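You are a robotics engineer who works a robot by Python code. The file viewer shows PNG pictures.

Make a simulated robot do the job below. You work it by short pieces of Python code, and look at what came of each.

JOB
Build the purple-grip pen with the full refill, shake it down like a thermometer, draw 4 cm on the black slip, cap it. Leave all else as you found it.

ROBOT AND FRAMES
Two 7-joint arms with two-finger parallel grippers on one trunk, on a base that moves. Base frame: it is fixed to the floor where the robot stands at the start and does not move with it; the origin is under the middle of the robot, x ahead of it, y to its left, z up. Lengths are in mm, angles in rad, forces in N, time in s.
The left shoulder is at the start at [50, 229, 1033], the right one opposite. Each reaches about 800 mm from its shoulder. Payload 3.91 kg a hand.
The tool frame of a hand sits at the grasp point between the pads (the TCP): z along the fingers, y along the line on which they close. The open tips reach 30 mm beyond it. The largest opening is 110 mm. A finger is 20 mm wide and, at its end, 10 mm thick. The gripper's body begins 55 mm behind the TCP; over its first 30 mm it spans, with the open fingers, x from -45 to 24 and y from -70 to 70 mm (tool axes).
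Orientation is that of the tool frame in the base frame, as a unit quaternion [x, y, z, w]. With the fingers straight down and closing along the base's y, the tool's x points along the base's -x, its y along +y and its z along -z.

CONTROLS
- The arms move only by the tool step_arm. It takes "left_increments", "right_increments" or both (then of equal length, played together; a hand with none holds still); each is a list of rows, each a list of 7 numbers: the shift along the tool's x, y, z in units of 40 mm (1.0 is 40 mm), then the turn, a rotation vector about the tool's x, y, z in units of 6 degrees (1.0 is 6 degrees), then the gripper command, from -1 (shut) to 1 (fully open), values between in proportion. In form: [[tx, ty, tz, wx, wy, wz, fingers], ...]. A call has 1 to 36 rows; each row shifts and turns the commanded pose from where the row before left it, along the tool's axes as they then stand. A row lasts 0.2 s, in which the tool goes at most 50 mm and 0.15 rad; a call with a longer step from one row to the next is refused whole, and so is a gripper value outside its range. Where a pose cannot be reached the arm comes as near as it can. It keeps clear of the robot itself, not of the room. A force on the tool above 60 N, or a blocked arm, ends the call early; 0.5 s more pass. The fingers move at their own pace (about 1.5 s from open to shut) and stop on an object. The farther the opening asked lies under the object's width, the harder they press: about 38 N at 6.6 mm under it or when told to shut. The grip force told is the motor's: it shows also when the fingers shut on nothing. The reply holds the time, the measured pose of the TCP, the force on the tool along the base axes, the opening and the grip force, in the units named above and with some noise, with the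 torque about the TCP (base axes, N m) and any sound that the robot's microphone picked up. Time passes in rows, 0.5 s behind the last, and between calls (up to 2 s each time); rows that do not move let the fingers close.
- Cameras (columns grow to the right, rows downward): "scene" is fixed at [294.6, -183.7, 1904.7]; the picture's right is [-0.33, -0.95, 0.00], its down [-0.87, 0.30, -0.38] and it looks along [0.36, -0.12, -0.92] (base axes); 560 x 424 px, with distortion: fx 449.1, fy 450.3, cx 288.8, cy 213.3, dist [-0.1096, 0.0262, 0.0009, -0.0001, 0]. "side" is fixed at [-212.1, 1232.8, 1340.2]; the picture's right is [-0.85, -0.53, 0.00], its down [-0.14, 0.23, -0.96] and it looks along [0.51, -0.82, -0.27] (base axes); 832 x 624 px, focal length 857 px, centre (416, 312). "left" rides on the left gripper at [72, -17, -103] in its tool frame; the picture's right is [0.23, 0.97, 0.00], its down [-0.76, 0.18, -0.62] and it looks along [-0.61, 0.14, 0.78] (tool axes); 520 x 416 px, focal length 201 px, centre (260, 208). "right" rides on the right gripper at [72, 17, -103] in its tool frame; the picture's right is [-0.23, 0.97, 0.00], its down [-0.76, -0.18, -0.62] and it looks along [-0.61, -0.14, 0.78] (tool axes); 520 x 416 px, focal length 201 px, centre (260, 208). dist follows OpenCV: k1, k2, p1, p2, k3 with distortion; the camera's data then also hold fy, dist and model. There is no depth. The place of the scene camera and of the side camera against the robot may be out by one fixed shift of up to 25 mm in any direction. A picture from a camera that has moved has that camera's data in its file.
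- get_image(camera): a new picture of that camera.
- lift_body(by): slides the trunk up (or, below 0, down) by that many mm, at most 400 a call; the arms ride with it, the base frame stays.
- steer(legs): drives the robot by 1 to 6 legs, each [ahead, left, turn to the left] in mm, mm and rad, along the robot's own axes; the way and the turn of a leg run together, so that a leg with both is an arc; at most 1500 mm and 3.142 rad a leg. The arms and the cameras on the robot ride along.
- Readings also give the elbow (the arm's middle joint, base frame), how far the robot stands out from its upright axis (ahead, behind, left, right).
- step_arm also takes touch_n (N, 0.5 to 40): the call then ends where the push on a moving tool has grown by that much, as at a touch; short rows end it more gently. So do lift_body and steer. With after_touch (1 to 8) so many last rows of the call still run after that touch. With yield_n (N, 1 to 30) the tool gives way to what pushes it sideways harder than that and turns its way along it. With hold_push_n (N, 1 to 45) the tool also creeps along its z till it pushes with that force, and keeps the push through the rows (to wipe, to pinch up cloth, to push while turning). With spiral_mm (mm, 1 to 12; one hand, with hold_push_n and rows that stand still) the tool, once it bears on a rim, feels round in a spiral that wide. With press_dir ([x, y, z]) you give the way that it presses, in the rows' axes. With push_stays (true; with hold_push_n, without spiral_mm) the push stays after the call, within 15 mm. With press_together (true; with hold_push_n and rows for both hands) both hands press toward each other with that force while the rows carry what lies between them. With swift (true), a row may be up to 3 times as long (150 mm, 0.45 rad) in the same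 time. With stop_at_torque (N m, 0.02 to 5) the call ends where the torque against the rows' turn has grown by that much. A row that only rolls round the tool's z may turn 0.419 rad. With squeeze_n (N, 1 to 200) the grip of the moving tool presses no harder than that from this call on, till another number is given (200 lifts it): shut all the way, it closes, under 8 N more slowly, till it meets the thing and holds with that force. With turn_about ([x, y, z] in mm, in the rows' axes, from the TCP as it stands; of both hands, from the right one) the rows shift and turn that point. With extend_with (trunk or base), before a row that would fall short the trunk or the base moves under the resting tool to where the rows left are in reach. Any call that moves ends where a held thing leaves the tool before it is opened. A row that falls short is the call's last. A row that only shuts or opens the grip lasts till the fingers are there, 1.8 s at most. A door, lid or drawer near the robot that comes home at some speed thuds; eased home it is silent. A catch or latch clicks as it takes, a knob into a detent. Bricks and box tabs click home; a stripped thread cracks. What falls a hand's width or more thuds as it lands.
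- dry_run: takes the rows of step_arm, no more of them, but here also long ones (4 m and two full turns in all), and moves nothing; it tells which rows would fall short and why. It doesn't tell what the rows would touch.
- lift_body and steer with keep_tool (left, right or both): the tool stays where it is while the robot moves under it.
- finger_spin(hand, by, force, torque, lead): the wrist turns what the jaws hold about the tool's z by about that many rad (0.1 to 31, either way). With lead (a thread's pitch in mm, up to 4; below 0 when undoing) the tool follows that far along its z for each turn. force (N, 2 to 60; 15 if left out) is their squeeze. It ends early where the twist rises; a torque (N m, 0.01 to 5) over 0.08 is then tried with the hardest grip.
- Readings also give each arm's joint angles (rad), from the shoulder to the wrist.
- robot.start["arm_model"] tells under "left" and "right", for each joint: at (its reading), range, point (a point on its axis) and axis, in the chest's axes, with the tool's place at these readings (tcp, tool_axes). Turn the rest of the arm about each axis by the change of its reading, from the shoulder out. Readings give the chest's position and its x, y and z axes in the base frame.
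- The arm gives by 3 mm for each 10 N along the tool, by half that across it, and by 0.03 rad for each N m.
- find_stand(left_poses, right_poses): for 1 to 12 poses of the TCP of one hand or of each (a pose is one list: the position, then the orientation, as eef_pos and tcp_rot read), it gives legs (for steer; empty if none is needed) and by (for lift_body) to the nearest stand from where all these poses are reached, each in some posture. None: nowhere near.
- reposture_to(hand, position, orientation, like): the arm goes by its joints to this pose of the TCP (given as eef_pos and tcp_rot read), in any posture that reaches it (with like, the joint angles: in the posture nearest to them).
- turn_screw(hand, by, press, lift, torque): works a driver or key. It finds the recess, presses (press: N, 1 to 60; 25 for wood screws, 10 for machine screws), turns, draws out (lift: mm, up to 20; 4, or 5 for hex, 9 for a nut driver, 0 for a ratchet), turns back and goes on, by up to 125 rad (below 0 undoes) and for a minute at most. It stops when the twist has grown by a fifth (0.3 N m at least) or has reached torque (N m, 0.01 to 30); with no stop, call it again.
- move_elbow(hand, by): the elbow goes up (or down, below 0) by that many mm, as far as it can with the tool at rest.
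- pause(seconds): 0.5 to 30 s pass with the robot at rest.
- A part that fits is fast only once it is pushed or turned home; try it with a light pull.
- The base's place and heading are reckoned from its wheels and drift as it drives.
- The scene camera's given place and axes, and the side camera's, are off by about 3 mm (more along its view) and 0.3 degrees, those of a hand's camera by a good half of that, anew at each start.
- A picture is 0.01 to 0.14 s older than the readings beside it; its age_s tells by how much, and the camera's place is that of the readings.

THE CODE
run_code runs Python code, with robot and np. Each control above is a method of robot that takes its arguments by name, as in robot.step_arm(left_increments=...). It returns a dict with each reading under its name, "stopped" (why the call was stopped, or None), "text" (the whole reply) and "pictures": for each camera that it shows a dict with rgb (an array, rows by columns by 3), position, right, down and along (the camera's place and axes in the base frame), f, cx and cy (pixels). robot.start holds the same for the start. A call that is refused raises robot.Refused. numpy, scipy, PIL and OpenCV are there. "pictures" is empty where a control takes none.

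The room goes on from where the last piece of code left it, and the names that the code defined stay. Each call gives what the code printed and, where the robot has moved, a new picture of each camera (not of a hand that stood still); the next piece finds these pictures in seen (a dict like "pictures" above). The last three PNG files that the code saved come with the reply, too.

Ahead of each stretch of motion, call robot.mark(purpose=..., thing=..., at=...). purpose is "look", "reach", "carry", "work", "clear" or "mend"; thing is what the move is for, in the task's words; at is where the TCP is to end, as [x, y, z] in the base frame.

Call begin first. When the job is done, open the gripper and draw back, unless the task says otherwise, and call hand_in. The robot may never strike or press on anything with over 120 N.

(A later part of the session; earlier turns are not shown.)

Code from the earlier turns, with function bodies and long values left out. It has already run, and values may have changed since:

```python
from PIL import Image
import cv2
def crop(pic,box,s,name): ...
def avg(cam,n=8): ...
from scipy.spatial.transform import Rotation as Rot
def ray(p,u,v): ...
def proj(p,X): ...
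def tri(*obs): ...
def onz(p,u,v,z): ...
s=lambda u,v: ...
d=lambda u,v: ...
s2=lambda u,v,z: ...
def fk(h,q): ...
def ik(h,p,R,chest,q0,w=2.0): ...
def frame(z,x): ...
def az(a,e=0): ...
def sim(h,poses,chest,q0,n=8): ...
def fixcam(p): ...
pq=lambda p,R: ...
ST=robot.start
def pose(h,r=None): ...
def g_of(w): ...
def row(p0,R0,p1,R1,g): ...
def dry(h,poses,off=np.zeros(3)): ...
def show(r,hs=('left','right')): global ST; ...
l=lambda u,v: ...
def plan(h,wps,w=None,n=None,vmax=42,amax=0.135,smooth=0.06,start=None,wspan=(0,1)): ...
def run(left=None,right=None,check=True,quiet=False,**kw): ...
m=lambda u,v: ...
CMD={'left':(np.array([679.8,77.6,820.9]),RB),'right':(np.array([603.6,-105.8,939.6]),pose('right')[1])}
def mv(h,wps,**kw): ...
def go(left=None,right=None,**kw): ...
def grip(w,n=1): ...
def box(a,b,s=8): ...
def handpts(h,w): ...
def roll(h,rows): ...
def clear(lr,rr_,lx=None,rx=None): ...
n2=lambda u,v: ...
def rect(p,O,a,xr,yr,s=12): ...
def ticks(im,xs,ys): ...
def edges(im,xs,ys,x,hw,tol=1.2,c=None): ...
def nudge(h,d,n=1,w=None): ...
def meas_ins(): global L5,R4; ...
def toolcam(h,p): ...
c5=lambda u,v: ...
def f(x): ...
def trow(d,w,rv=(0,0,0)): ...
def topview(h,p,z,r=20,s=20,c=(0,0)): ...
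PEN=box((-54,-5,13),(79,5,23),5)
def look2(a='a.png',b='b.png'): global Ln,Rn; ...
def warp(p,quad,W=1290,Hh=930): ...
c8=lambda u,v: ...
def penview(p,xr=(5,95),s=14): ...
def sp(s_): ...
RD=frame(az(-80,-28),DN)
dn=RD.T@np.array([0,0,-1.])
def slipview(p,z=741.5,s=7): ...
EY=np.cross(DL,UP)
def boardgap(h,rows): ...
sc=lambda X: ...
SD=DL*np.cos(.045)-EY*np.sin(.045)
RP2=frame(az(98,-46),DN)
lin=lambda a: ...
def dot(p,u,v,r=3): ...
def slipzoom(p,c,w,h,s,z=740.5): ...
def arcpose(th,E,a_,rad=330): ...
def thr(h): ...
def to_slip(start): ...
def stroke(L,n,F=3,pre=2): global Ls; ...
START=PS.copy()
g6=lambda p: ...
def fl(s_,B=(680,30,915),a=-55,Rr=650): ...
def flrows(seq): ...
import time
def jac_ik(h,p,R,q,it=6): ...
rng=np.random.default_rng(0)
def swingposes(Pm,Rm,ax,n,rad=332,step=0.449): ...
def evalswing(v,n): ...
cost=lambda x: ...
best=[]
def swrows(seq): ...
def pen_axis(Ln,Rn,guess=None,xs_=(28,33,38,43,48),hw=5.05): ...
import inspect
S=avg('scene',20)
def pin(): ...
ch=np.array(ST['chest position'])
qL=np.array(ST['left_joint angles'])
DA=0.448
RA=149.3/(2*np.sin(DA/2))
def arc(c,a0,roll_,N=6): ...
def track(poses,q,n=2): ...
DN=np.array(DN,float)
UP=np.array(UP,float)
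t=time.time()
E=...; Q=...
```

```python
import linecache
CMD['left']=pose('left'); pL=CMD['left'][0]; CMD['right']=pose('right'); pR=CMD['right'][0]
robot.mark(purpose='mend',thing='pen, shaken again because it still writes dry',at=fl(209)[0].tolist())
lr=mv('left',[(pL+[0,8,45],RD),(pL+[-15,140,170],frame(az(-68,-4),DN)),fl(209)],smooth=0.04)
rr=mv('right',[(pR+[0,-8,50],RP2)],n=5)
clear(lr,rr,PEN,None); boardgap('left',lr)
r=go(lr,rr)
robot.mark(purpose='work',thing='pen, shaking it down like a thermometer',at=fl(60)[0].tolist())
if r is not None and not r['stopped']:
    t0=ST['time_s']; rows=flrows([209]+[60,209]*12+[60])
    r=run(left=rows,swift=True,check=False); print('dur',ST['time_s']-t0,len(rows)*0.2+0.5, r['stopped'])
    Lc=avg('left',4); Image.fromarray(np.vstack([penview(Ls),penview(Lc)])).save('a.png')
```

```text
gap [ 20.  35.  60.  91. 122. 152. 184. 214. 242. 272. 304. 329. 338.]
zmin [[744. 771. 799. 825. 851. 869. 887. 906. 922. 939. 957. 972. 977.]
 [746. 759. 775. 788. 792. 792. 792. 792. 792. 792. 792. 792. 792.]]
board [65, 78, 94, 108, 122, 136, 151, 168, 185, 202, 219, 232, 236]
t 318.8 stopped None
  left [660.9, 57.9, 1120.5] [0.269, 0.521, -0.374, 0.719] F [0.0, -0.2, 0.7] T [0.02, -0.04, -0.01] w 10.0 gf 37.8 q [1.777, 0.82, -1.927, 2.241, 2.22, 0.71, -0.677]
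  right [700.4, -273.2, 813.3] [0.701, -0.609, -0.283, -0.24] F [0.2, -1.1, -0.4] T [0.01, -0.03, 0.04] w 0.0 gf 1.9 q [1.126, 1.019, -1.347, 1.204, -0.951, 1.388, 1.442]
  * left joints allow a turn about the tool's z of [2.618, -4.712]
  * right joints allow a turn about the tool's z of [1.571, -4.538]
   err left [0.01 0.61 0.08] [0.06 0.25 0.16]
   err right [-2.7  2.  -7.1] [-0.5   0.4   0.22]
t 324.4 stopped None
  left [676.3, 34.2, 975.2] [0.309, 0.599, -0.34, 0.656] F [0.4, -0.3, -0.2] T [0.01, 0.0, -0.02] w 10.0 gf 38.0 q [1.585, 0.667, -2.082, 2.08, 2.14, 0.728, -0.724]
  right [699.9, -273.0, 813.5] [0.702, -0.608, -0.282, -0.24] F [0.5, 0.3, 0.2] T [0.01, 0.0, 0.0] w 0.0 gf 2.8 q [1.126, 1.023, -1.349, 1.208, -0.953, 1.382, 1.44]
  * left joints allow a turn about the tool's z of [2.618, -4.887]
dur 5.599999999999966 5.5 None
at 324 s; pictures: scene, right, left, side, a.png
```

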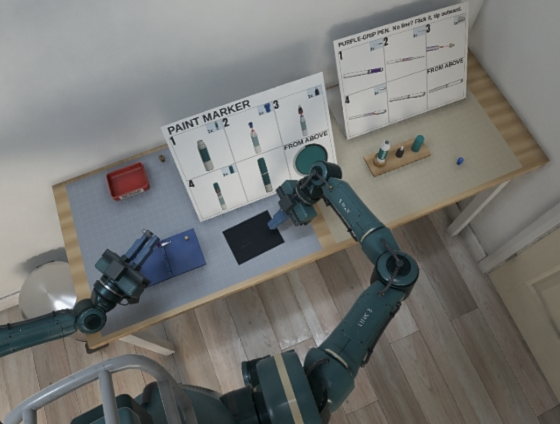

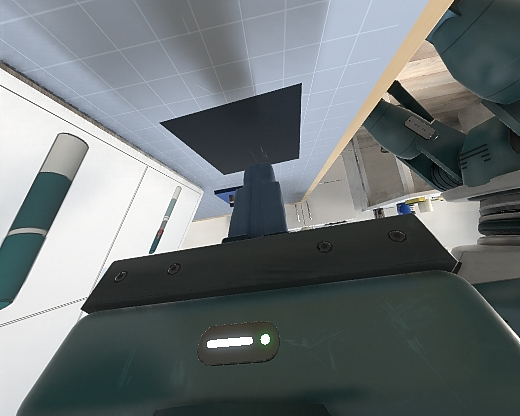

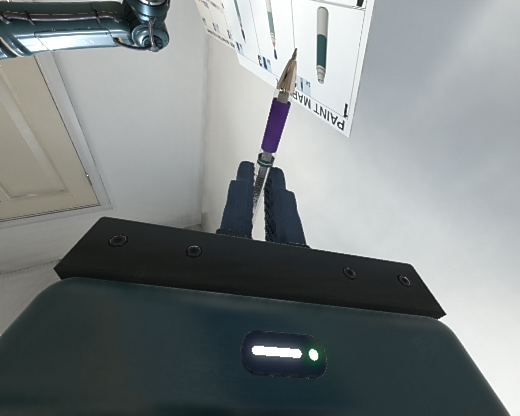

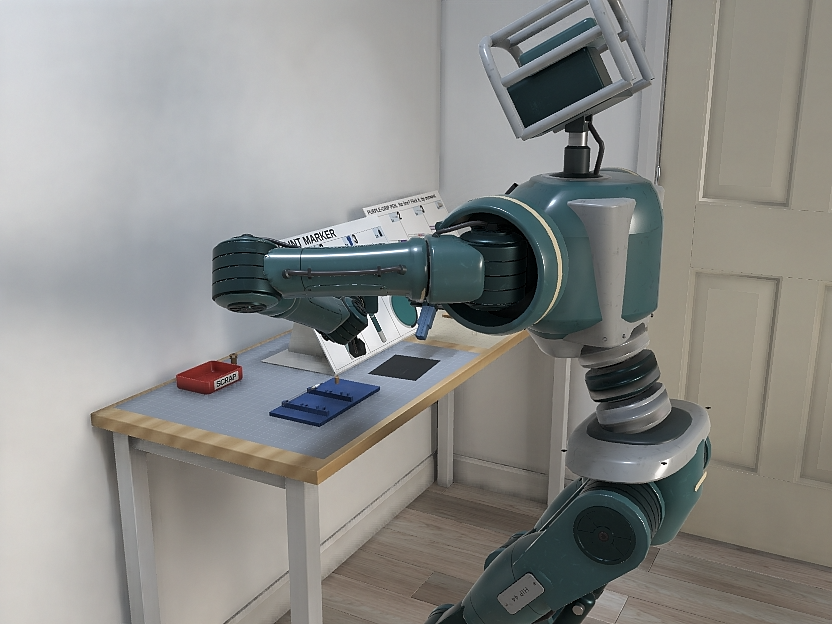

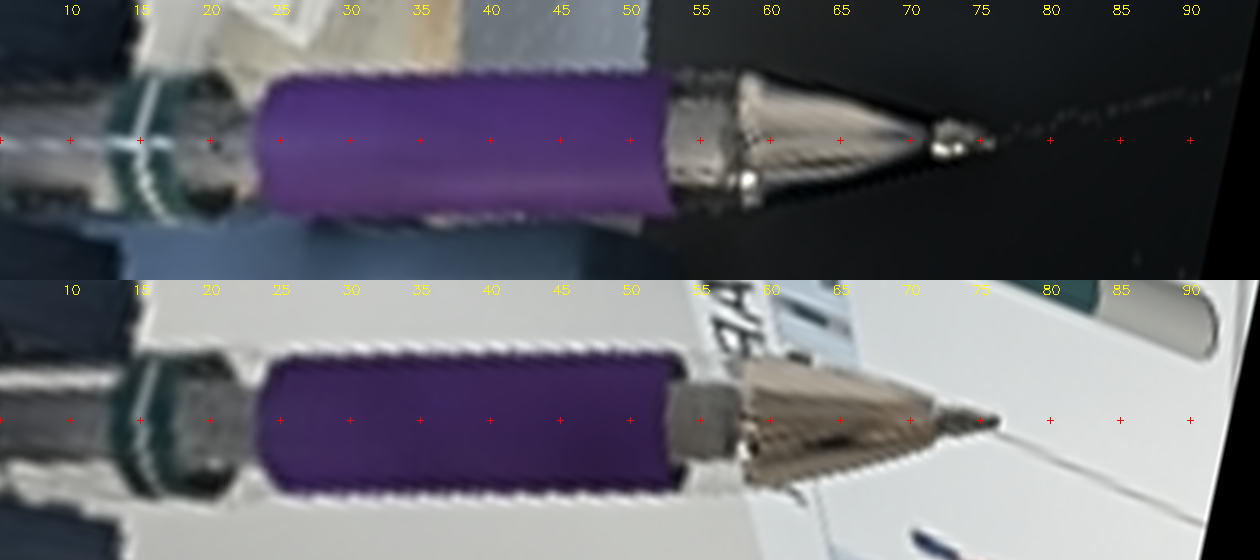

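```python
def track(h,q,a,b,n):
    rv=Rot.from_matrix(b[1]@a[1].T).as_rotvec(); Q=[];em=0;Ps=[]
    for k in range(1,n+1):
        q,e,P=jac_ik(h,a[0]+(b[0]-a[0])*k/n,cv2.Rodrigues(rv*k/n)[0]@a[1],q); Q.append(q); em=max(em,e);Ps.append(P)
    return np.array(Q),em,np.array(Ps)
chest=np.array(ST['chest position']); up=pose('left'); q0=np.array(ST['left_joint angles'])
found=[];t0=time.time()
while time.time()-t0<45:
    v=rng.uniform([300,-100,880,-140,-89,-180,0],[900,900,1300,140,60,180,180]); x=evalswing(v,int(rng.choice([5,6])))
    if x: found.append(x)
print(len(found))
for n in (5,6):
    for x in sorted([x for x in found if x['n']==n],key=lambda x:x['dq'].max())[:14]: print(n,x['v'].round(),x['dq'],'s6 %.2f mg %.2f mg0 %.2f'%(x['s6'],x['mg'],x['mg0']),x['down'])
```

```text
105
5 [ 820.  369. 1183.    7.  -35.  179.    7.] [0.12 0.28 0.14 0.15 0.26 0.22 0.09] s6 0.83 mg 0.50 mg0 0.32 [-0.43 -0.69 -0.82 -0.78 -0.59 -0.29]
5 [ 738.  457. 1219.  -45.  -19.  103.  176.] [0.2  0.28 0.26 0.29 0.2  0.19 0.12] s6 0.68 mg 0.54 mg0 0.18 [-0.9  -0.72 -0.41 -0.01  0.39  0.71]
5 [ 786.   46. 1292.  -85.   40.   98.  169.] [0.3  0.18 0.04 0.22 0.13 0.18 0.19] s6 0.74 mg 0.33 mg0 0.46 [-0.83 -0.63 -0.3   0.09  0.45  0.73]
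5 [ 595.  602. 1299.  -99.   50.  141.    0.] [0.2  0.31 0.21 0.27 0.17 0.09 0.18] s6 1.69 mg 0.14 mg0 0.20 [-0.59 -0.65 -0.58 -0.4  -0.14  0.15]
5 [ 859.  122. 1247.  -79.   35.   67.   23.] [0.33 0.3  0.07 0.29 0.17 0.28 0.18] s6 0.62 mg 0.46 mg0 0.45 [-0.29 -0.05  0.2   0.41  0.54  0.56]
5 [ 618.  508. 1274.  -84.   36.   97.   73.] [0.13 0.34 0.28 0.24 0.19 0.11 0.13] s6 1.38 mg 0.31 mg0 -0.03 [-0.32 -0.27 -0.17 -0.03  0.12  0.24]
5 [ 748.   49. 1279. -100.    8.   96.   32.] [0.35 0.33 0.04 0.3  0.19 0.28 0.14] s6 0.54 mg 0.13 mg0 0.43 [-0.73 -0.56 -0.28  0.06  0.39  0.64]
5 [ 455.  791. 1186.   29.   53.   54.  153.] [0.19 0.3  0.36 0.3  0.3  0.3  0.07] s6 1.13 mg 0.11 mg0 0.10 [-0.57 -0.22  0.17  0.53  0.78  0.88]
5 [ 682.   74. 1277. -123.  -22.  137.   68.] [0.18 0.37 0.17 0.18 0.25 0.11 0.22] s6 1.49 mg 0.12 mg0 0.12 [-0.81 -0.89 -0.79 -0.54 -0.18  0.22]
5 [ 639.  493. 1031.  -62.   24.   54.   60.] [0.13 0.27 0.37 0.27 0.37 0.12 0.17] s6 1.21 mg 0.36 mg0 0.41 [0.23 0.42 0.53 0.53 0.43 0.24]
5 [ 643.  675. 1095.    7.   43.   47.  173.] [0.11 0.26 0.38 0.22 0.33 0.23 0.05] s6 0.73 mg 0.31 mg0 0.36 [-0.33  0.01  0.35  0.62  0.76  0.76]
5 [ 612.  896. 1007.   55.   29.    5.    8.] [0.17 0.38 0.28 0.18 0.28 0.21 0.33] s6 0.63 mg 0.29 mg0 0.39 [0.38 0.68 0.85 0.85 0.68 0.38]
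5 [ 791.  449. 1216.   90.   56.  -65.  144.] [0.09 0.38 0.04 0.28 0.19 0.04 0.26] s6 1.83 mg 0.10 mg0 0.15 [0.03 0.13 0.21 0.25 0.23 0.17]
5 [623. 420. 955. -67. -77.  90.   5.] [0.1  0.39 0.13 0.11 0.08 0.12 0.09] s6 1.28 mg 0.21 mg0 0.13 [-0.28 -0.19 -0.07  0.07  0.2   0.28]
6 [ 633.  548. 1084.  -50.   47.   65.   29.] [0.06 0.35 0.17 0.29 0.1  0.13 0.16] s6 1.25 mg 0.12 mg0 0.31 [-0.12  0.03  0.18  0.29  0.34  0.32  0.24]
6 [ 812.  252. 1098.  -17.   44.  -37.   28.] [0.19 0.17 0.33 0.29 0.37 0.13 0.11] s6 0.96 mg 0.14 mg0 0.26 [-0.56 -0.19  0.22  0.58  0.83  0.92  0.82]
6 [ 691.  171. 1263. -100.  -52.  128.   79.] [0.18 0.4  0.19 0.22 0.08 0.16 0.08] s6 1.25 mg 0.13 mg0 0.21 [-0.93 -0.92 -0.72 -0.38  0.04  0.44  0.76]
6 [ 778.  148. 1151. -100.   59.   41.   71.] [0.36 0.31 0.29 0.14 0.41 0.21 0.13] s6 1.20 mg 0.09 mg0 0.08 [-0.59 -0.3   0.05  0.39  0.65  0.79  0.76]
6 [ 762.  354. 1050.  -71.   43.   39.   56.] [0.1  0.33 0.27 0.28 0.41 0.22 0.11] s6 1.05 mg 0.48 mg0 0.21 [-0.17  0.12  0.38  0.57  0.65  0.59  0.42]
6 [ 705.  605. 1041.   13.   58.   18.   10.] [0.07 0.42 0.07 0.26 0.04 0.07 0.25] s6 1.47 mg 0.16 mg0 0.28 [0.09 0.3  0.45 0.51 0.47 0.33 0.13]
6 [ 749.  398. 1159.  -94.   32.  106.   50.] [0.03 0.43 0.09 0.3  0.15 0.13 0.28] s6 1.46 mg 0.17 mg0 0.23 [-0.17 -0.24 -0.27 -0.23 -0.16 -0.05  0.07]
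6 [ 794.  383. 1117.   26.  -61. -177.   16.] [0.03 0.43 0.07 0.22 0.07 0.07 0.22] s6 1.49 mg 0.41 mg0 0.20 [-0.32 -0.47 -0.53 -0.49 -0.34 -0.13  0.11]
6 [ 686.  535. 1296.  -62.   21.  126.  107.] [0.2  0.38 0.35 0.33 0.45 0.2  0.27] s6 0.93 mg 0.12 mg0 -0.05 [-0.68 -0.78 -0.74 -0.54 -0.24  0.11  0.44]
6 [ 842.  355. 1149.   39.  -70. -162.   18.] [0.04 0.48 0.04 0.39 0.06 0.07 0.39] s6 1.59 mg 0.10 mg0 0.10 [-0.26 -0.35 -0.37 -0.32 -0.2  -0.04  0.12]
6 [ 843.  205. 1286.  -61.   41.   50.   18.] [0.48 0.24 0.19 0.22 0.42 0.18 0.09] s6 0.49 mg 0.10 mg0 0.37 [-0.23  0.03  0.29  0.49  0.59  0.57  0.44]
6 [ 825.  502. 1126.  -42.   49.   58.    8.] [0.33 0.31 0.29 0.39 0.49 0.31 0.18] s6 0.83 mg 0.57 mg0 0.43 [-0.35 -0.13  0.12  0.35  0.51  0.56  0.51]
6 [ 740.  391. 1004.  -93.   -2.   78.  111.] [0.24 0.48 0.5  0.35 0.47 0.27 0.35] s6 1.20 mg 0.16 mg0 0.17 [-0.26 -0.11  0.05  0.21  0.33  0.38  0.35]
6 [ 590.  728. 1207.   -9.   27.   58.   11.] [0.29 0.26 0.51 0.34 0.46 0.24 0.22] s6 0.79 mg 0.18 mg0 0.18 [-0.53 -0.22  0.14  0.47  0.71  0.8   0.74]
at 324 s; pictures: none, as the robot has not moved
```

```python
cost=lambda x:x['dq'][:6].max()+0.3*max(0,0.85-x['down'][-2:].max())+0.3*max(0,x['down'][1]+0.0)+max(0,0.25-x['mg'])+max(0,0.2-x['mg0'])+max(0,0.5-x['s6'])
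seeds=sorted([x for x in found if x['n']==5],key=cost)[:3]
for v in [best[1]['v'],np.array([812,252,1098,-17,44,-37,28.])]:
    y=evalswing(v,5)
    if y: seeds.append(y)
best5=[]
for x in seeds:
    t0=time.time()
    while time.time()-t0<9:
        y=evalswing(x['v']+rng.normal(size=7)*[25,25,20,5,5,5,6]*rng.choice([.3,1]),5)
        if y and cost(y)<cost(x): x=y
    best5.append(x); print(round(cost(x),3),x['v'].round(),x['dq'],'s6 %.2f mg %.2f mg0 %.2f'%(x['s6'],x['mg'],x['mg0']),x['down']); print('   ',[p.round().tolist() for p,_ in x['ps']])
    dry('left',[('',*p) for p in x['ps']+x['ps'][::-1][1:]]+[('',START+[0,15,50],RD),('',START,RD)])
```

```text
0.249 [ 807.   16. 1302.  -66.   52.   87.  141.] [0.25 0.19 0.08 0.24 0.24 0.19 0.12] s6 1.13 mg 0.31 mg0 0.34 [-0.86 -0.58 -0.19  0.25  0.63  0.89]
    [[616.0, 10.0, 1599.0], [728.0, 34.0, 1506.0], [795.0, 29.0, 1374.0], [804.0, -4.0, 1230.0], [752.0, -57.0, 1102.0], [650.0, -121.0, 1016.0]]
left every row is in reach
0.301 [ 713.  497. 1188.  -47.  -18.   99.  174.] [0.2  0.27 0.26 0.27 0.21 0.16 0.09] s6 0.81 mg 0.46 mg0 0.20 [-0.88 -0.68 -0.35  0.05  0.44  0.74]
    [[618.0, 255.0, 1428.0], [691.0, 366.0, 1363.0], [718.0, 461.0, 1253.0], [695.0, 521.0, 1120.0], [625.0, 535.0, 990.0], [523.0, 499.0, 890.0]]
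left every row is in reach
0.342 [ 584.  678. 1097.    3.   51.   45.  171.] [0.08 0.26 0.3  0.29 0.22 0.14 0.11] s6 1.17 mg 0.25 mg0 0.26 [-0.31  0.01  0.32  0.56  0.7   0.7 ]
    [[344.0, 745.0, 1348.0], [448.0, 766.0, 1245.0], [544.0, 722.0, 1142.0], [615.0, 622.0, 1059.0], [645.0, 484.0, 1014.0], [630.0, 337.0, 1015.0]]
left left hand would fall short: row 1, 2, 3, 12, 13 (row 1: joint 4 at its end (1 is at the shoulder); short by 716.0 mm and 2.129 rad; another posture of the arm reaches the last pose; with extend_with the robot looks for a place from which the rows are in reach)
0.239 [ 914.  335. 1100.   -8.   51.  -32.   36.] [0.14 0.23 0.24 0.16 0.23 0.11 0.02] s6 1.02 mg 0.31 mg0 0.31 [-0.42 -0.03  0.36  0.68  0.87  0.88]
    [[785.0, 244.0, 1417.0], [858.0, 236.0, 1288.0], [904.0, 289.0, 1158.0], [914.0, 391.0, 1052.0], [885.0, 522.0, 990.0], [823.0, 656.0, 985.0]]
left every row is in reach
at 324 s; pictures: scene, side
```

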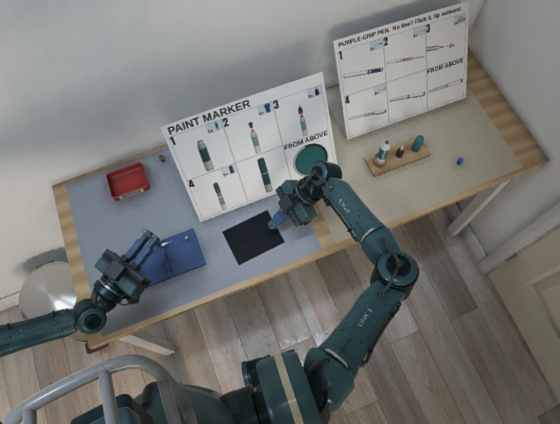

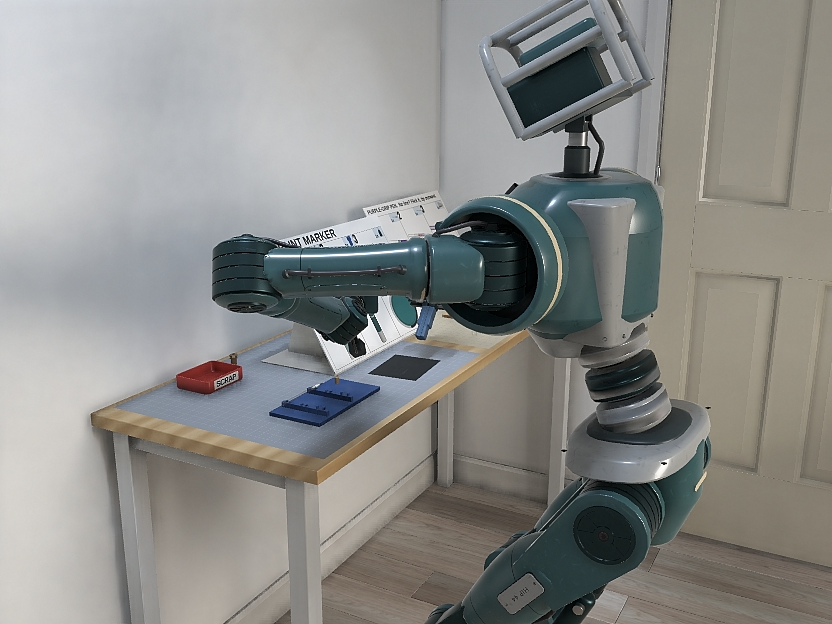

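```python
SW2=best5[0]['ps']
def sw2(seq): return [row(*SW2[i],*SW2[j],-1) for i,j in zip(seq[:-1],seq[1:])]
for p,R in SW2: print(p.round(),R[:,0],R[:,2])
CMD['left']=pose('left'); CMD['right']=pose('right')
lr=mv('left',[SW2[5]]); clear(lr,[],PEN,None); boardgap('left',lr)
robot.mark(purpose='work',thing='pen, shaking it down like a thermometer',at=SW2[5][0].tolist())
r=go(lr,quiet=True)
U_=[4,3,2,1,0,0]; D_=[1,2,3,4,5,5]
if r is not None and not r['stopped']:
    clear(sw2([5]+U_),[],PEN,None); boardgap('left',sw2([5]+U_))
    t0=ST['time_s']; rows=sw2([5]+U_+D_+U_+D_)
    r=run(left=rows,swift=True); print('dur',ST['time_s']-t0,len(rows)*0.2+0.5, r and r['stopped'])
```

```text
[ 616.   10. 1599.] [0.35 0.36 0.86] [-0.24 -0.86  0.46]
[ 728.   34. 1506.] [0.69 0.43 0.58] [-0.1  -0.74  0.66]
[ 795.   29. 1374.] [0.89 0.42 0.19] [ 0.13 -0.62  0.77]
[ 804.   -4. 1230.] [ 0.91  0.32 -0.25] [ 0.39 -0.52  0.77]
[ 752.  -57. 1102.] [ 0.76  0.16 -0.63] [ 0.63 -0.45  0.64]
[ 650. -121. 1016.] [ 0.45 -0.03 -0.89] [ 0.8  -0.43  0.42]
gap [264. 246. 225. 199. 175. 160. 153.]
zmin [[858. 857. 856. 855. 856. 857. 857.]
 [785. 785. 785. 785. 785. 785. 785.]]
board [166, 178, 193, 199, 204, 207, 208]
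t 326.8 stopped None
  left [652.2, -121.8, 1016.9] [0.175, 0.508, -0.13, 0.833] F [0.0, 0.5, -1.1] T [0.03, -0.01, -0.01] w 10.0 gf 38.3 q [1.384, -0.068, -1.927, 1.737, 2.419, 1.538, -1.4]
  * left joints allow a turn about the tool's z of [1.92, -4.887]
   err left [ 1.95 -0.72  0.61] [-0.4   0.21  0.13]
gap [228. 346. 463. 572. 655. 655.]
zmin [[ 901. 1009. 1153. 1299. 1441. 1441.]
 [ 785.  785.  785.  785.  785.  785.]]
board [121, 100, 156, 260, 405, 405]
t 332.4 stopped None
  left [657.3, -130.2, 1008.5] [0.177, 0.508, -0.132, 0.833] F [0.2, 0.1, -0.5] T [0.03, 0.0, -0.02] w 10.1 gf 38.1 q [1.347, -0.082, -1.915, 1.684, 2.391, 1.501, -1.395]
  right [700.2, -273.3, 813.3] [0.701, -0.609, -0.282, -0.241] F [-0.1, -0.7, 0.7] T [-0.01, -0.02, 0.02] w 0.0 gf 3.2 q [1.129, 1.023, -1.351, 1.21, -0.953, 1.382, 1.442]
  * left joints allow a turn about the tool's z of [1.92, -4.887]
dur 5.599999999999966 5.300000000000001 None
at 332 s; pictures: scene, left, side
```

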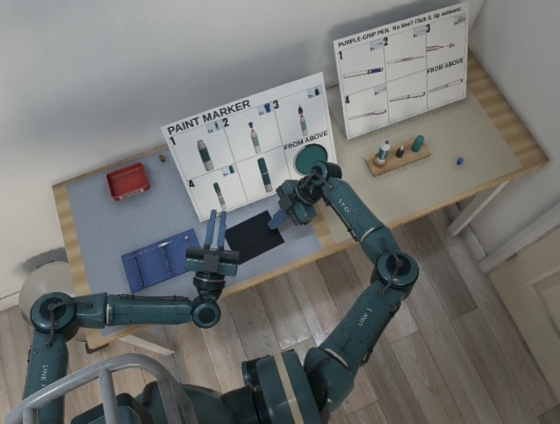

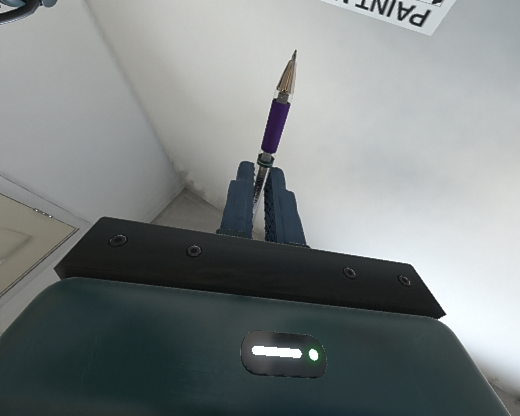

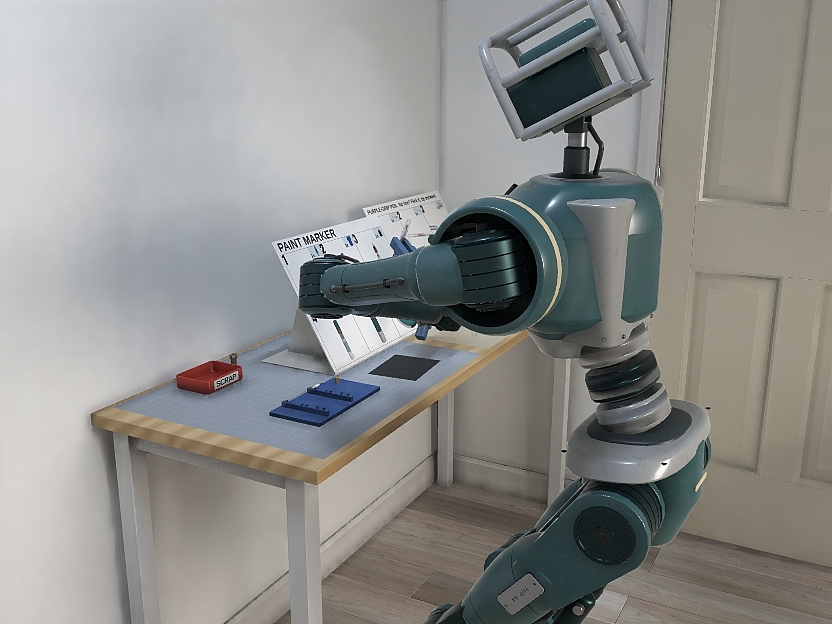

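```python
for sq in ([5]+U_+D_+U_+D_+U_,[0]+D_+U_+D_+U_+D_,[5]+U_+D_+U_,[0]+D_+U_+D_):
    t0=ST['time_s']; rows=sw2(sq[:-1])
    r=run(left=rows,swift=True,quiet=True,check=False); print('dur',ST['time_s']-t0,len(rows)*0.2+0.5, r['stopped'])
    if r['stopped']: break
```

```text
t 340.1 stopped None
  left [615.6, -2.1, 1596.1] [0.361, -0.376, 0.429, 0.738] F [-0.2, 0.2, 0.3] T [0.01, 0.01, -0.02] w 10.1 gf 38.4 q [2.595, 0.084, -2.22, 0.721, 1.356, 1.131, -0.983]
  * left joints allow a turn about the tool's z of [2.094, -3.84]
dur 7.7000000000000455 6.300000000000001 None
t 347.5 stopped None
  left [659.0, -117.1, 1008.1] [0.176, 0.506, -0.128, 0.834] F [0.0, -0.4, 0.5] T [0.01, 0.03, 0.0] w 10.1 gf 38.2 q [1.316, -0.033, -1.894, 1.723, 2.351, 1.485, -1.422]
  * left joints allow a turn about the tool's z of [1.92, -4.887]
dur 7.399999999999977 6.300000000000001 None
t 351.8 stopped None
  left [614.4, 7.0, 1607.7] [0.361, -0.375, 0.432, 0.737] F [0.4, 0.3, -0.1] T [0.03, 0.0, -0.02] w 10.1 gf 38.1 q [2.573, 0.089, -2.147, 0.653, 1.255, 1.117, -0.915]
  * left joints allow a turn about the tool's z of [2.094, -3.84]
dur 4.300000000000011 3.9000000000000004 None
t 356.1 stopped None
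  left [640.9, -123.2, 1019.4] [0.175, 0.511, -0.13, 0.831] F [0.4, -0.3, -0.2] T [-0.01, 0.04, 0.03] w 10.1 gf 38.1 q [1.264, -0.042, -1.826, 1.765, 2.335, 1.478, -1.518]
  * left joints allow a turn about the tool's z of [1.92, -4.887]
dur 4.300000000000011 3.9000000000000004 None
at 356 s; pictures: scene, left, side
```

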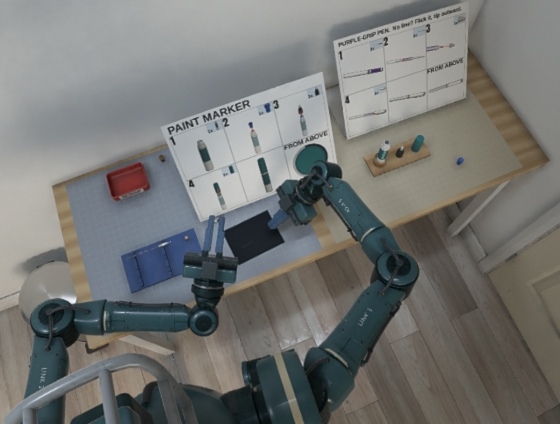

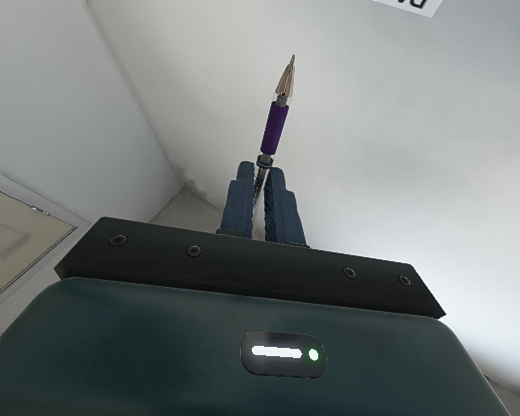

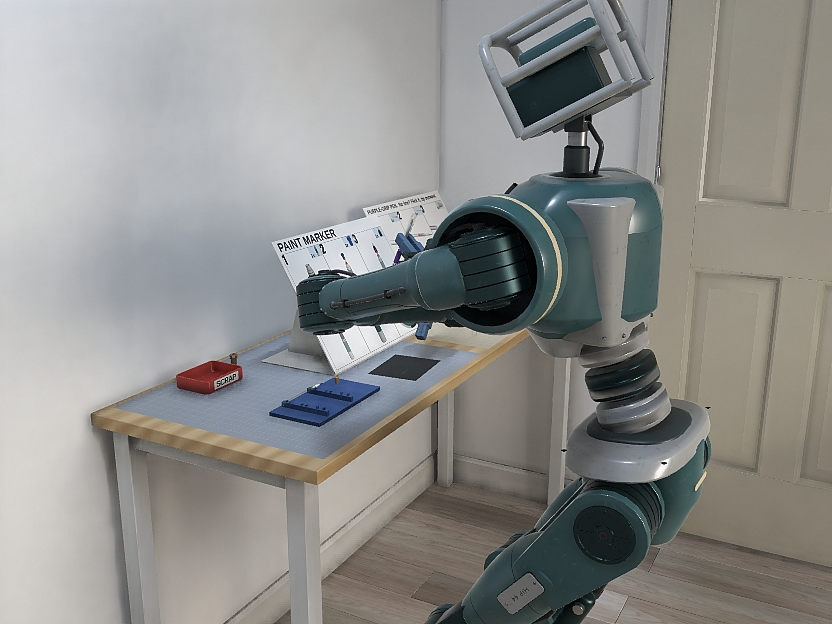

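```python
Ld=avg('left',8); Image.fromarray(np.vstack([penview(Lc),penview(Ld)])).save('a.png')
S2=avg('scene',10); D3=avg('side',10)
d=np.abs(S2['rgb']/S2['rgb'].mean()-S['rgb']/S['rgb'].mean()).sum(2)*150
Image.fromarray(np.clip(d,0,255).astype(np.uint8)).resize((1120,848)).save('b.png')
W=Image.new('RGB',(1200,900))
for i,k in enumerate([Lc,Ld]): W.paste(Image.fromarray(np.clip(k['rgb']*1.3,0,255).astype(np.uint8)).crop((225,140,295,245)).resize((600,900),Image.BICUBIC),(600*i,0))
W.save('c.png'); print(r['text'])
```

```text
time_s: 356.1
left_eef_pos: [640.9, -123.2, 1019.4]
left_tcp_rot: [0.175, 0.511, -0.13, 0.831]
left_contact_force: [0.4, -0.3, -0.2]
left_wrist_torque: [-0.01, 0.04, 0.03]
left_gripper_width: 10.1
left_grip_force: 38.1
left_joint angles: [1.264, -0.042, -1.826, 1.765, 2.335, 1.478, -1.518]
left_elbow: [559.3, 244.9, 996.2]
right_eef_pos: [700.3, -273.0, 813.5]
right_tcp_rot: [0.702, -0.609, -0.282, -0.24]
right_contact_force: [0.1, 0.3, -0.1]
right_wrist_torque: [-0.02, 0.02, 0.03]
right_gripper_width: 0.0
right_grip_force: 2.6
right_joint angles: [1.129, 1.023, -1.354, 1.208, -0.951, 1.381, 1.438]
right_elbow: [430.9, -435.5, 1025.9]
left joints allow a turn about the tool's z of: [1.92, -4.887]
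trunk travel left (down, up): [-314.0, 189.0]
robot x, y, heading: [211.7, 50.8, 0.002]
stands out: [552.0, 295.0, 295.0, 545.0]
chest position: [217.3, 48.3, 1095.3]
chest axes: [[1.0, 0.002, -0.0002], [-0.002, 1.0, -0.0004], [0.0002, 0.0004, 1.0]]
at 356 s; pictures: a.png, b.png, c.png
```

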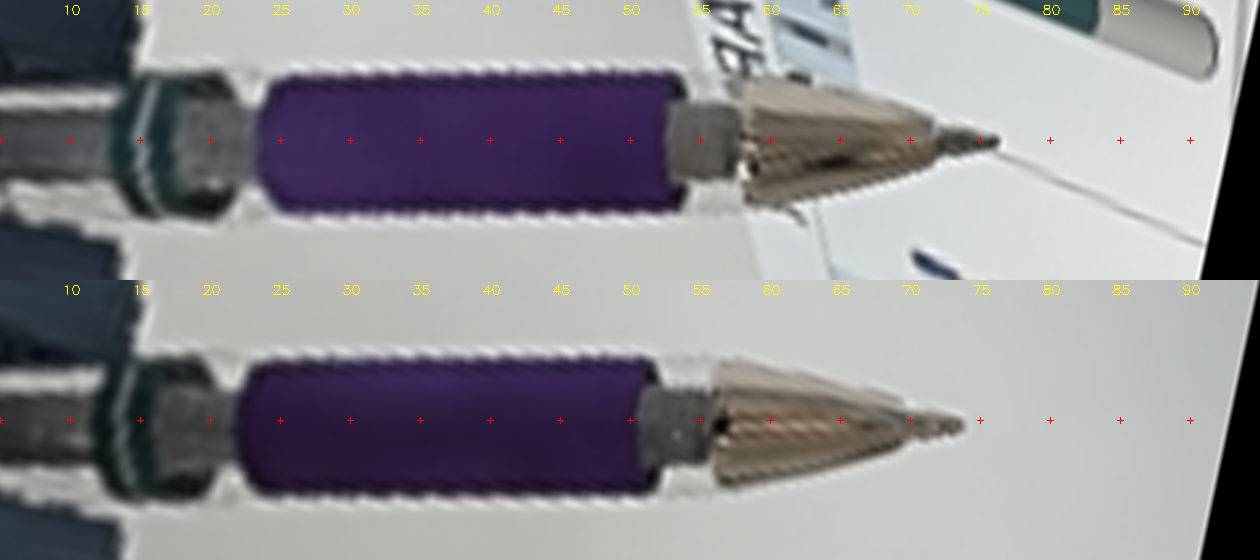

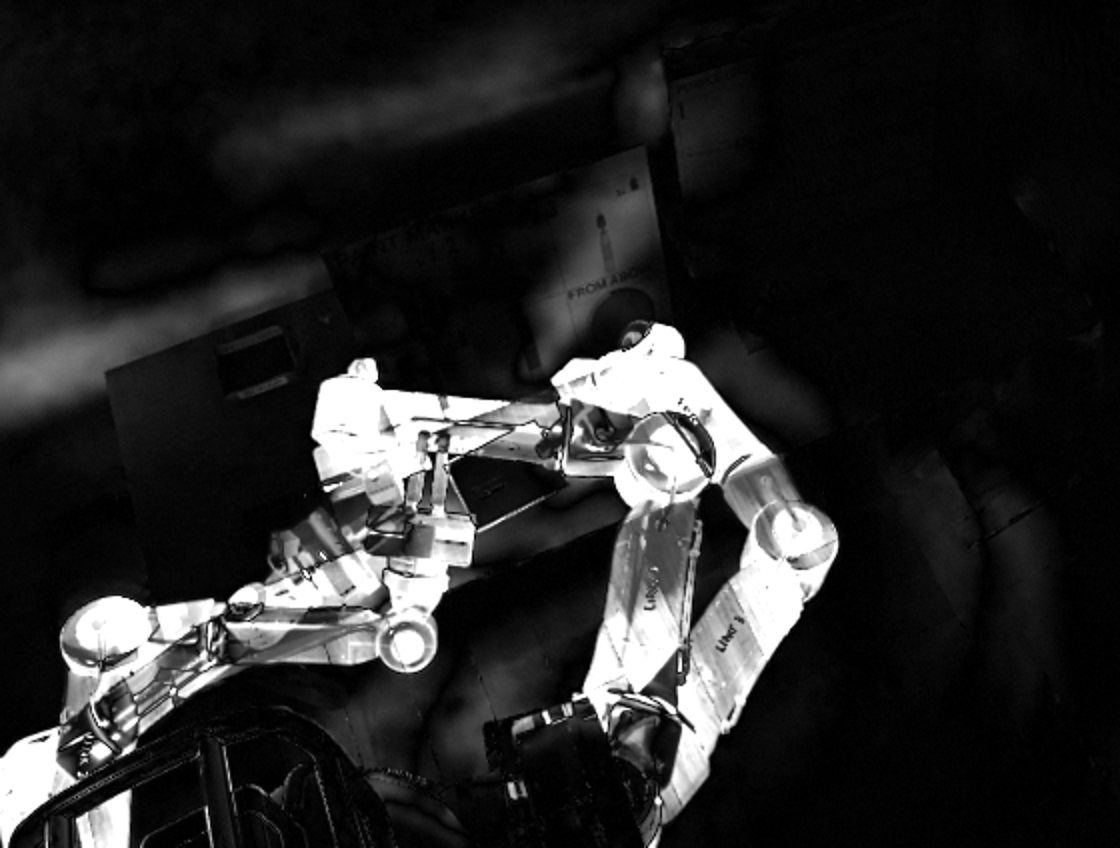

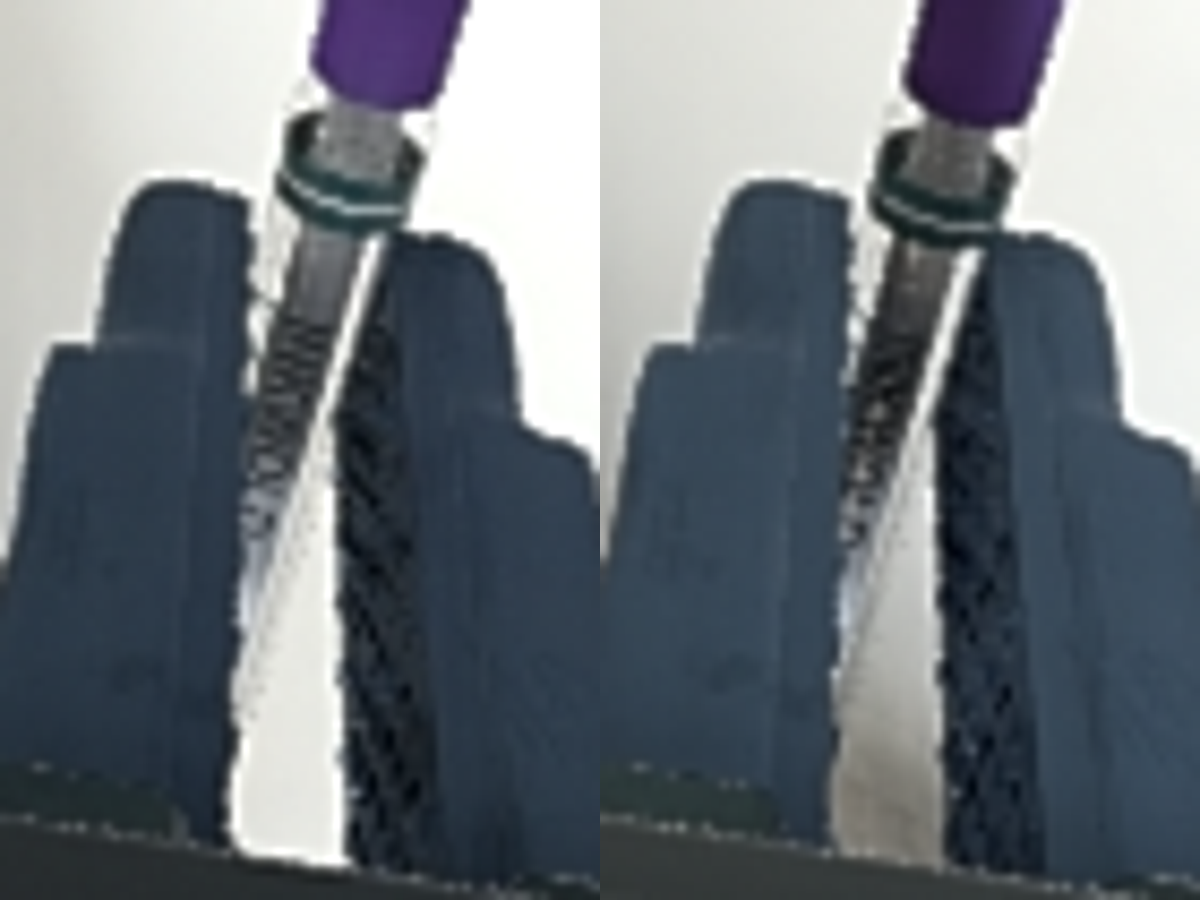

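```python
ST3=START+[0,0,-1]-25*EY
CMD['left']=SW2[5]; CMD['right']=pose('right')
lr=mv('left',[(ST3+[-15,15,70],RD),(ST3+[0,0,18],RD)],smooth=0.05); clear(lr,[],PEN,None); boardgap('left',lr)
robot.mark(purpose='carry',thing='pen to the black slip',at=ST3.tolist())
r=go(lr,quiet=True)
def dab(start):
    d=start+[0,0,4]-pose('left')[0]
    robot.mark(purpose='work',thing='pen, drawing 4 cm on the black slip',at=(start+42*SD).tolist())
    r=run(left=[trow(RD.T@d/3,0)]*3+[trow(dn*0.8,0)]*14,touch_n=1.5,quiet=True)
    return bool(r['stopped'])
if r is not None and not r['stopped'] and dab(ST3): stroke(2.5,2,F=2,pre=1)
```

```text
gap [152. 145. 137. 132. 129. 118. 110. 104.  96.  91.  74.  56.  49.]
zmin [[856. 852. 848. 847. 846. 844. 841. 838. 826. 812. 789. 763. 753.]
 [785. 785. 785. 785. 785. 785. 785. 785. 785. 785. 785. 785. 785.]]
board [207, 204, 200, 192, 181, 171, 159, 144, 129, 113, 92, 72, 66]
t 359.9 stopped None
  left [710.8, -174.4, 830.7] [0.548, 0.657, -0.333, 0.397] F [-0.2, -0.1, -0.8] T [-0.02, 0.01, -0.02] w 10.1 gf 38.0 q [1.386, -0.035, -1.908, 1.154, 2.461, -0.187, -1.0]
  * left joints allow a turn about the tool's z of [2.269, -4.189]
   err left [ 1.74 -2.98 -3.1 ] [-0.42  0.07  0.25]
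t 363.2 stopped stopped in row 14 (left hand): the force on the tool changed by as much as was asked; the commanded pose now lies on the row's line, as far along as the tool got
  left [708.1, -170.3, 814.3] [0.549, 0.656, -0.334, 0.397] F [0.5, -0.2, 0.8] T [0.01, -0.02, 0.02] w 10.1 gf 38.0 q [1.337, -0.026, -1.895, 1.147, 2.433, -0.183, -1.023]
  * left joints allow a turn about the tool's z of [2.269, -4.363]
  * stopped in row 14 (left hand) the force on the tool changed by as much as was asked; the commanded pose now lies on the row's line, as far along as the tool got
t 364.1 stopped None
  left [706.9, -173.4, 813.8] [0.55, 0.655, -0.334, 0.396] F [0.5, 0.0, 3.5] T [0.07, -0.01, -0.03] w 10.1 gf 38.0 q [1.335, -0.037, -1.894, 1.133, 2.431, -0.187, -1.021]
  right [700.1, -273.2, 813.3] [0.701, -0.609, -0.281, -0.24] F [0.0, -0.5, -0.3] T [0.01, 0.0, 0.0] w 0.0 gf 2.4 q [1.129, 1.025, -1.351, 1.21, -0.953, 1.382, 1.442]
  * left joints allow a turn about the tool's z of [2.269, -4.363]
[-1.2 -3.1 -0.5]
at 364 s; pictures: scene, left, side, b.png
```

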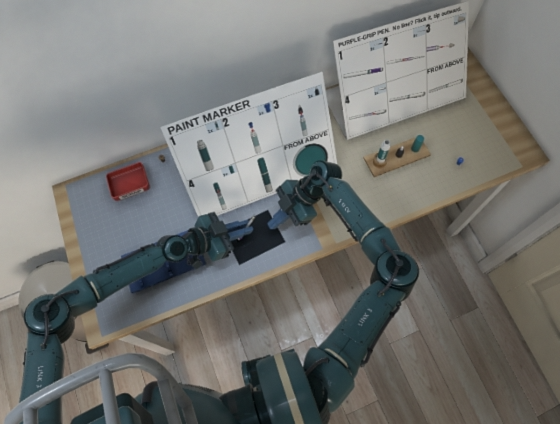

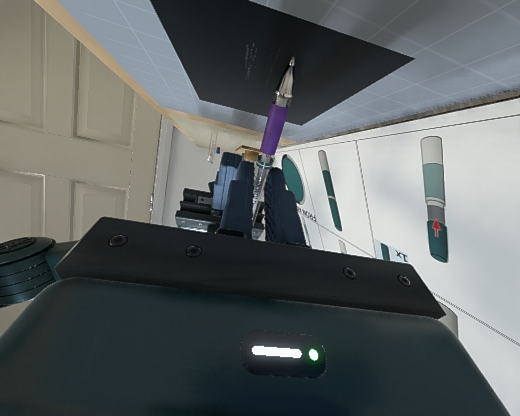

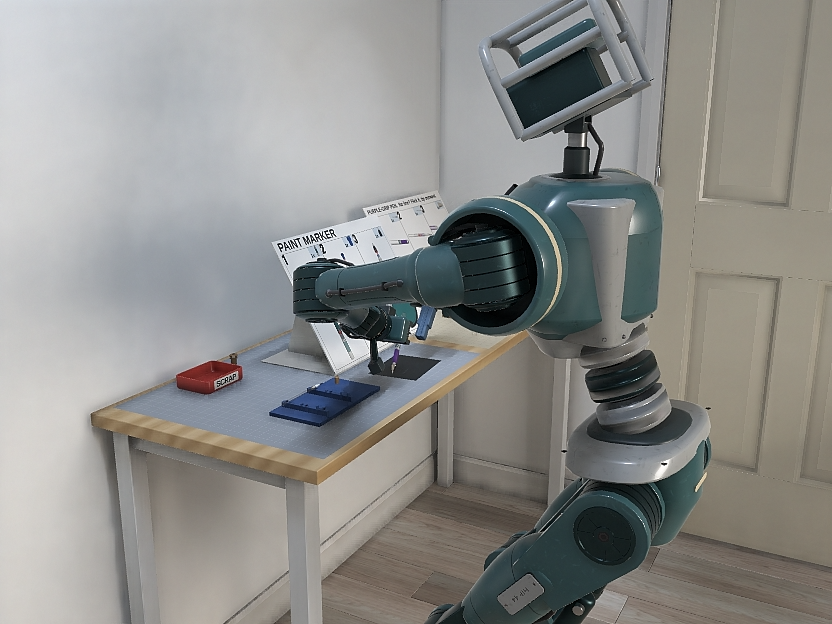

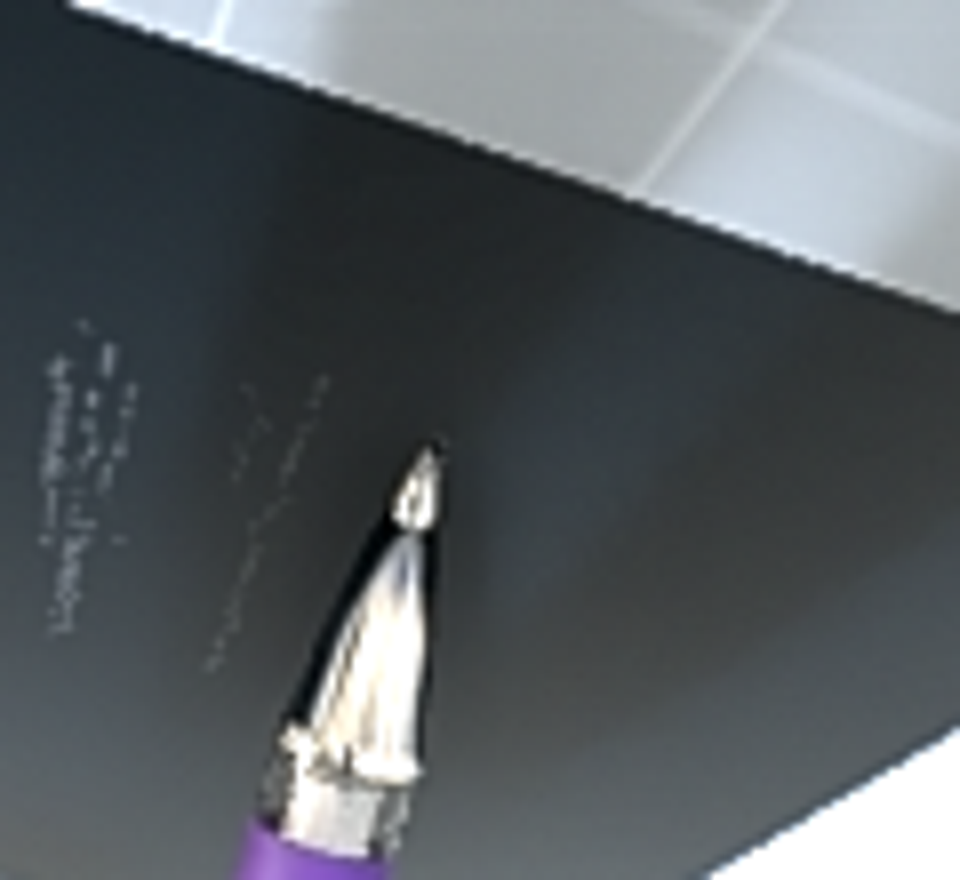

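```python
ims=[]
for k in ['L9','L13','L14','La','Lb','Lc','Ld']:
    p=globals()[k]; im,xs,ys,_=rect(toolcam('left',p),np.array([0,0,18.5]),np.array([1.,0,0]),(10,85),(-8,8),30)
    pur=((im[...,0]+im[...,2])/2-im[...,1])
    c=pur[(abs(ys-0.2)<1.5)].mean(0); i1=np.argmin(abs(xs-48)); i0=np.argmin(abs(xs-28))
    e1=xs[i1+np.argmax(c[i1:]<0.5*c[i1])]; e0=xs[i0-np.argmax(c[i0::-1]<0.5*c[i0])]
    print(k,'purple',e0.round(2),e1.round(2),(e1-e0).round(2))
    im,xs,ys,_=rect(toolcam('left',p),np.array([e1,0,18.5]),np.array([1.,0,0]),(-3,30),(-6.5,6.5),30)
    im=np.array(ticks(im,xs,ys)).copy(); cv2.putText(im,k,(900,40),0,1,(255,255,0),2)
    for x in (5,6,18,19,23): cv2.line(im,(int((x+3)*30),0),(int((x+3)*30),im.shape[0]),(255,0,0),1)
    ims.append(im)
Image.fromarray(np.vstack([ims[1],ims[3],ims[6]])).save('a.png');Image.fromarray(np.vstack([ims[2],ims[4],ims[5]])).save('b.png')
```

```text
L9 purple 24.3 53.77 29.47
L13 purple 24.27 53.77 29.5
L14 purple 24.2 53.73 29.53
La purple 24.0 53.1 29.1
Lb purple 24.03 53.03 29.0
Lc purple 23.4 52.5 29.1
Ld purple 21.93 50.53 28.6
at 364 s; pictures: a.png, b.png
```

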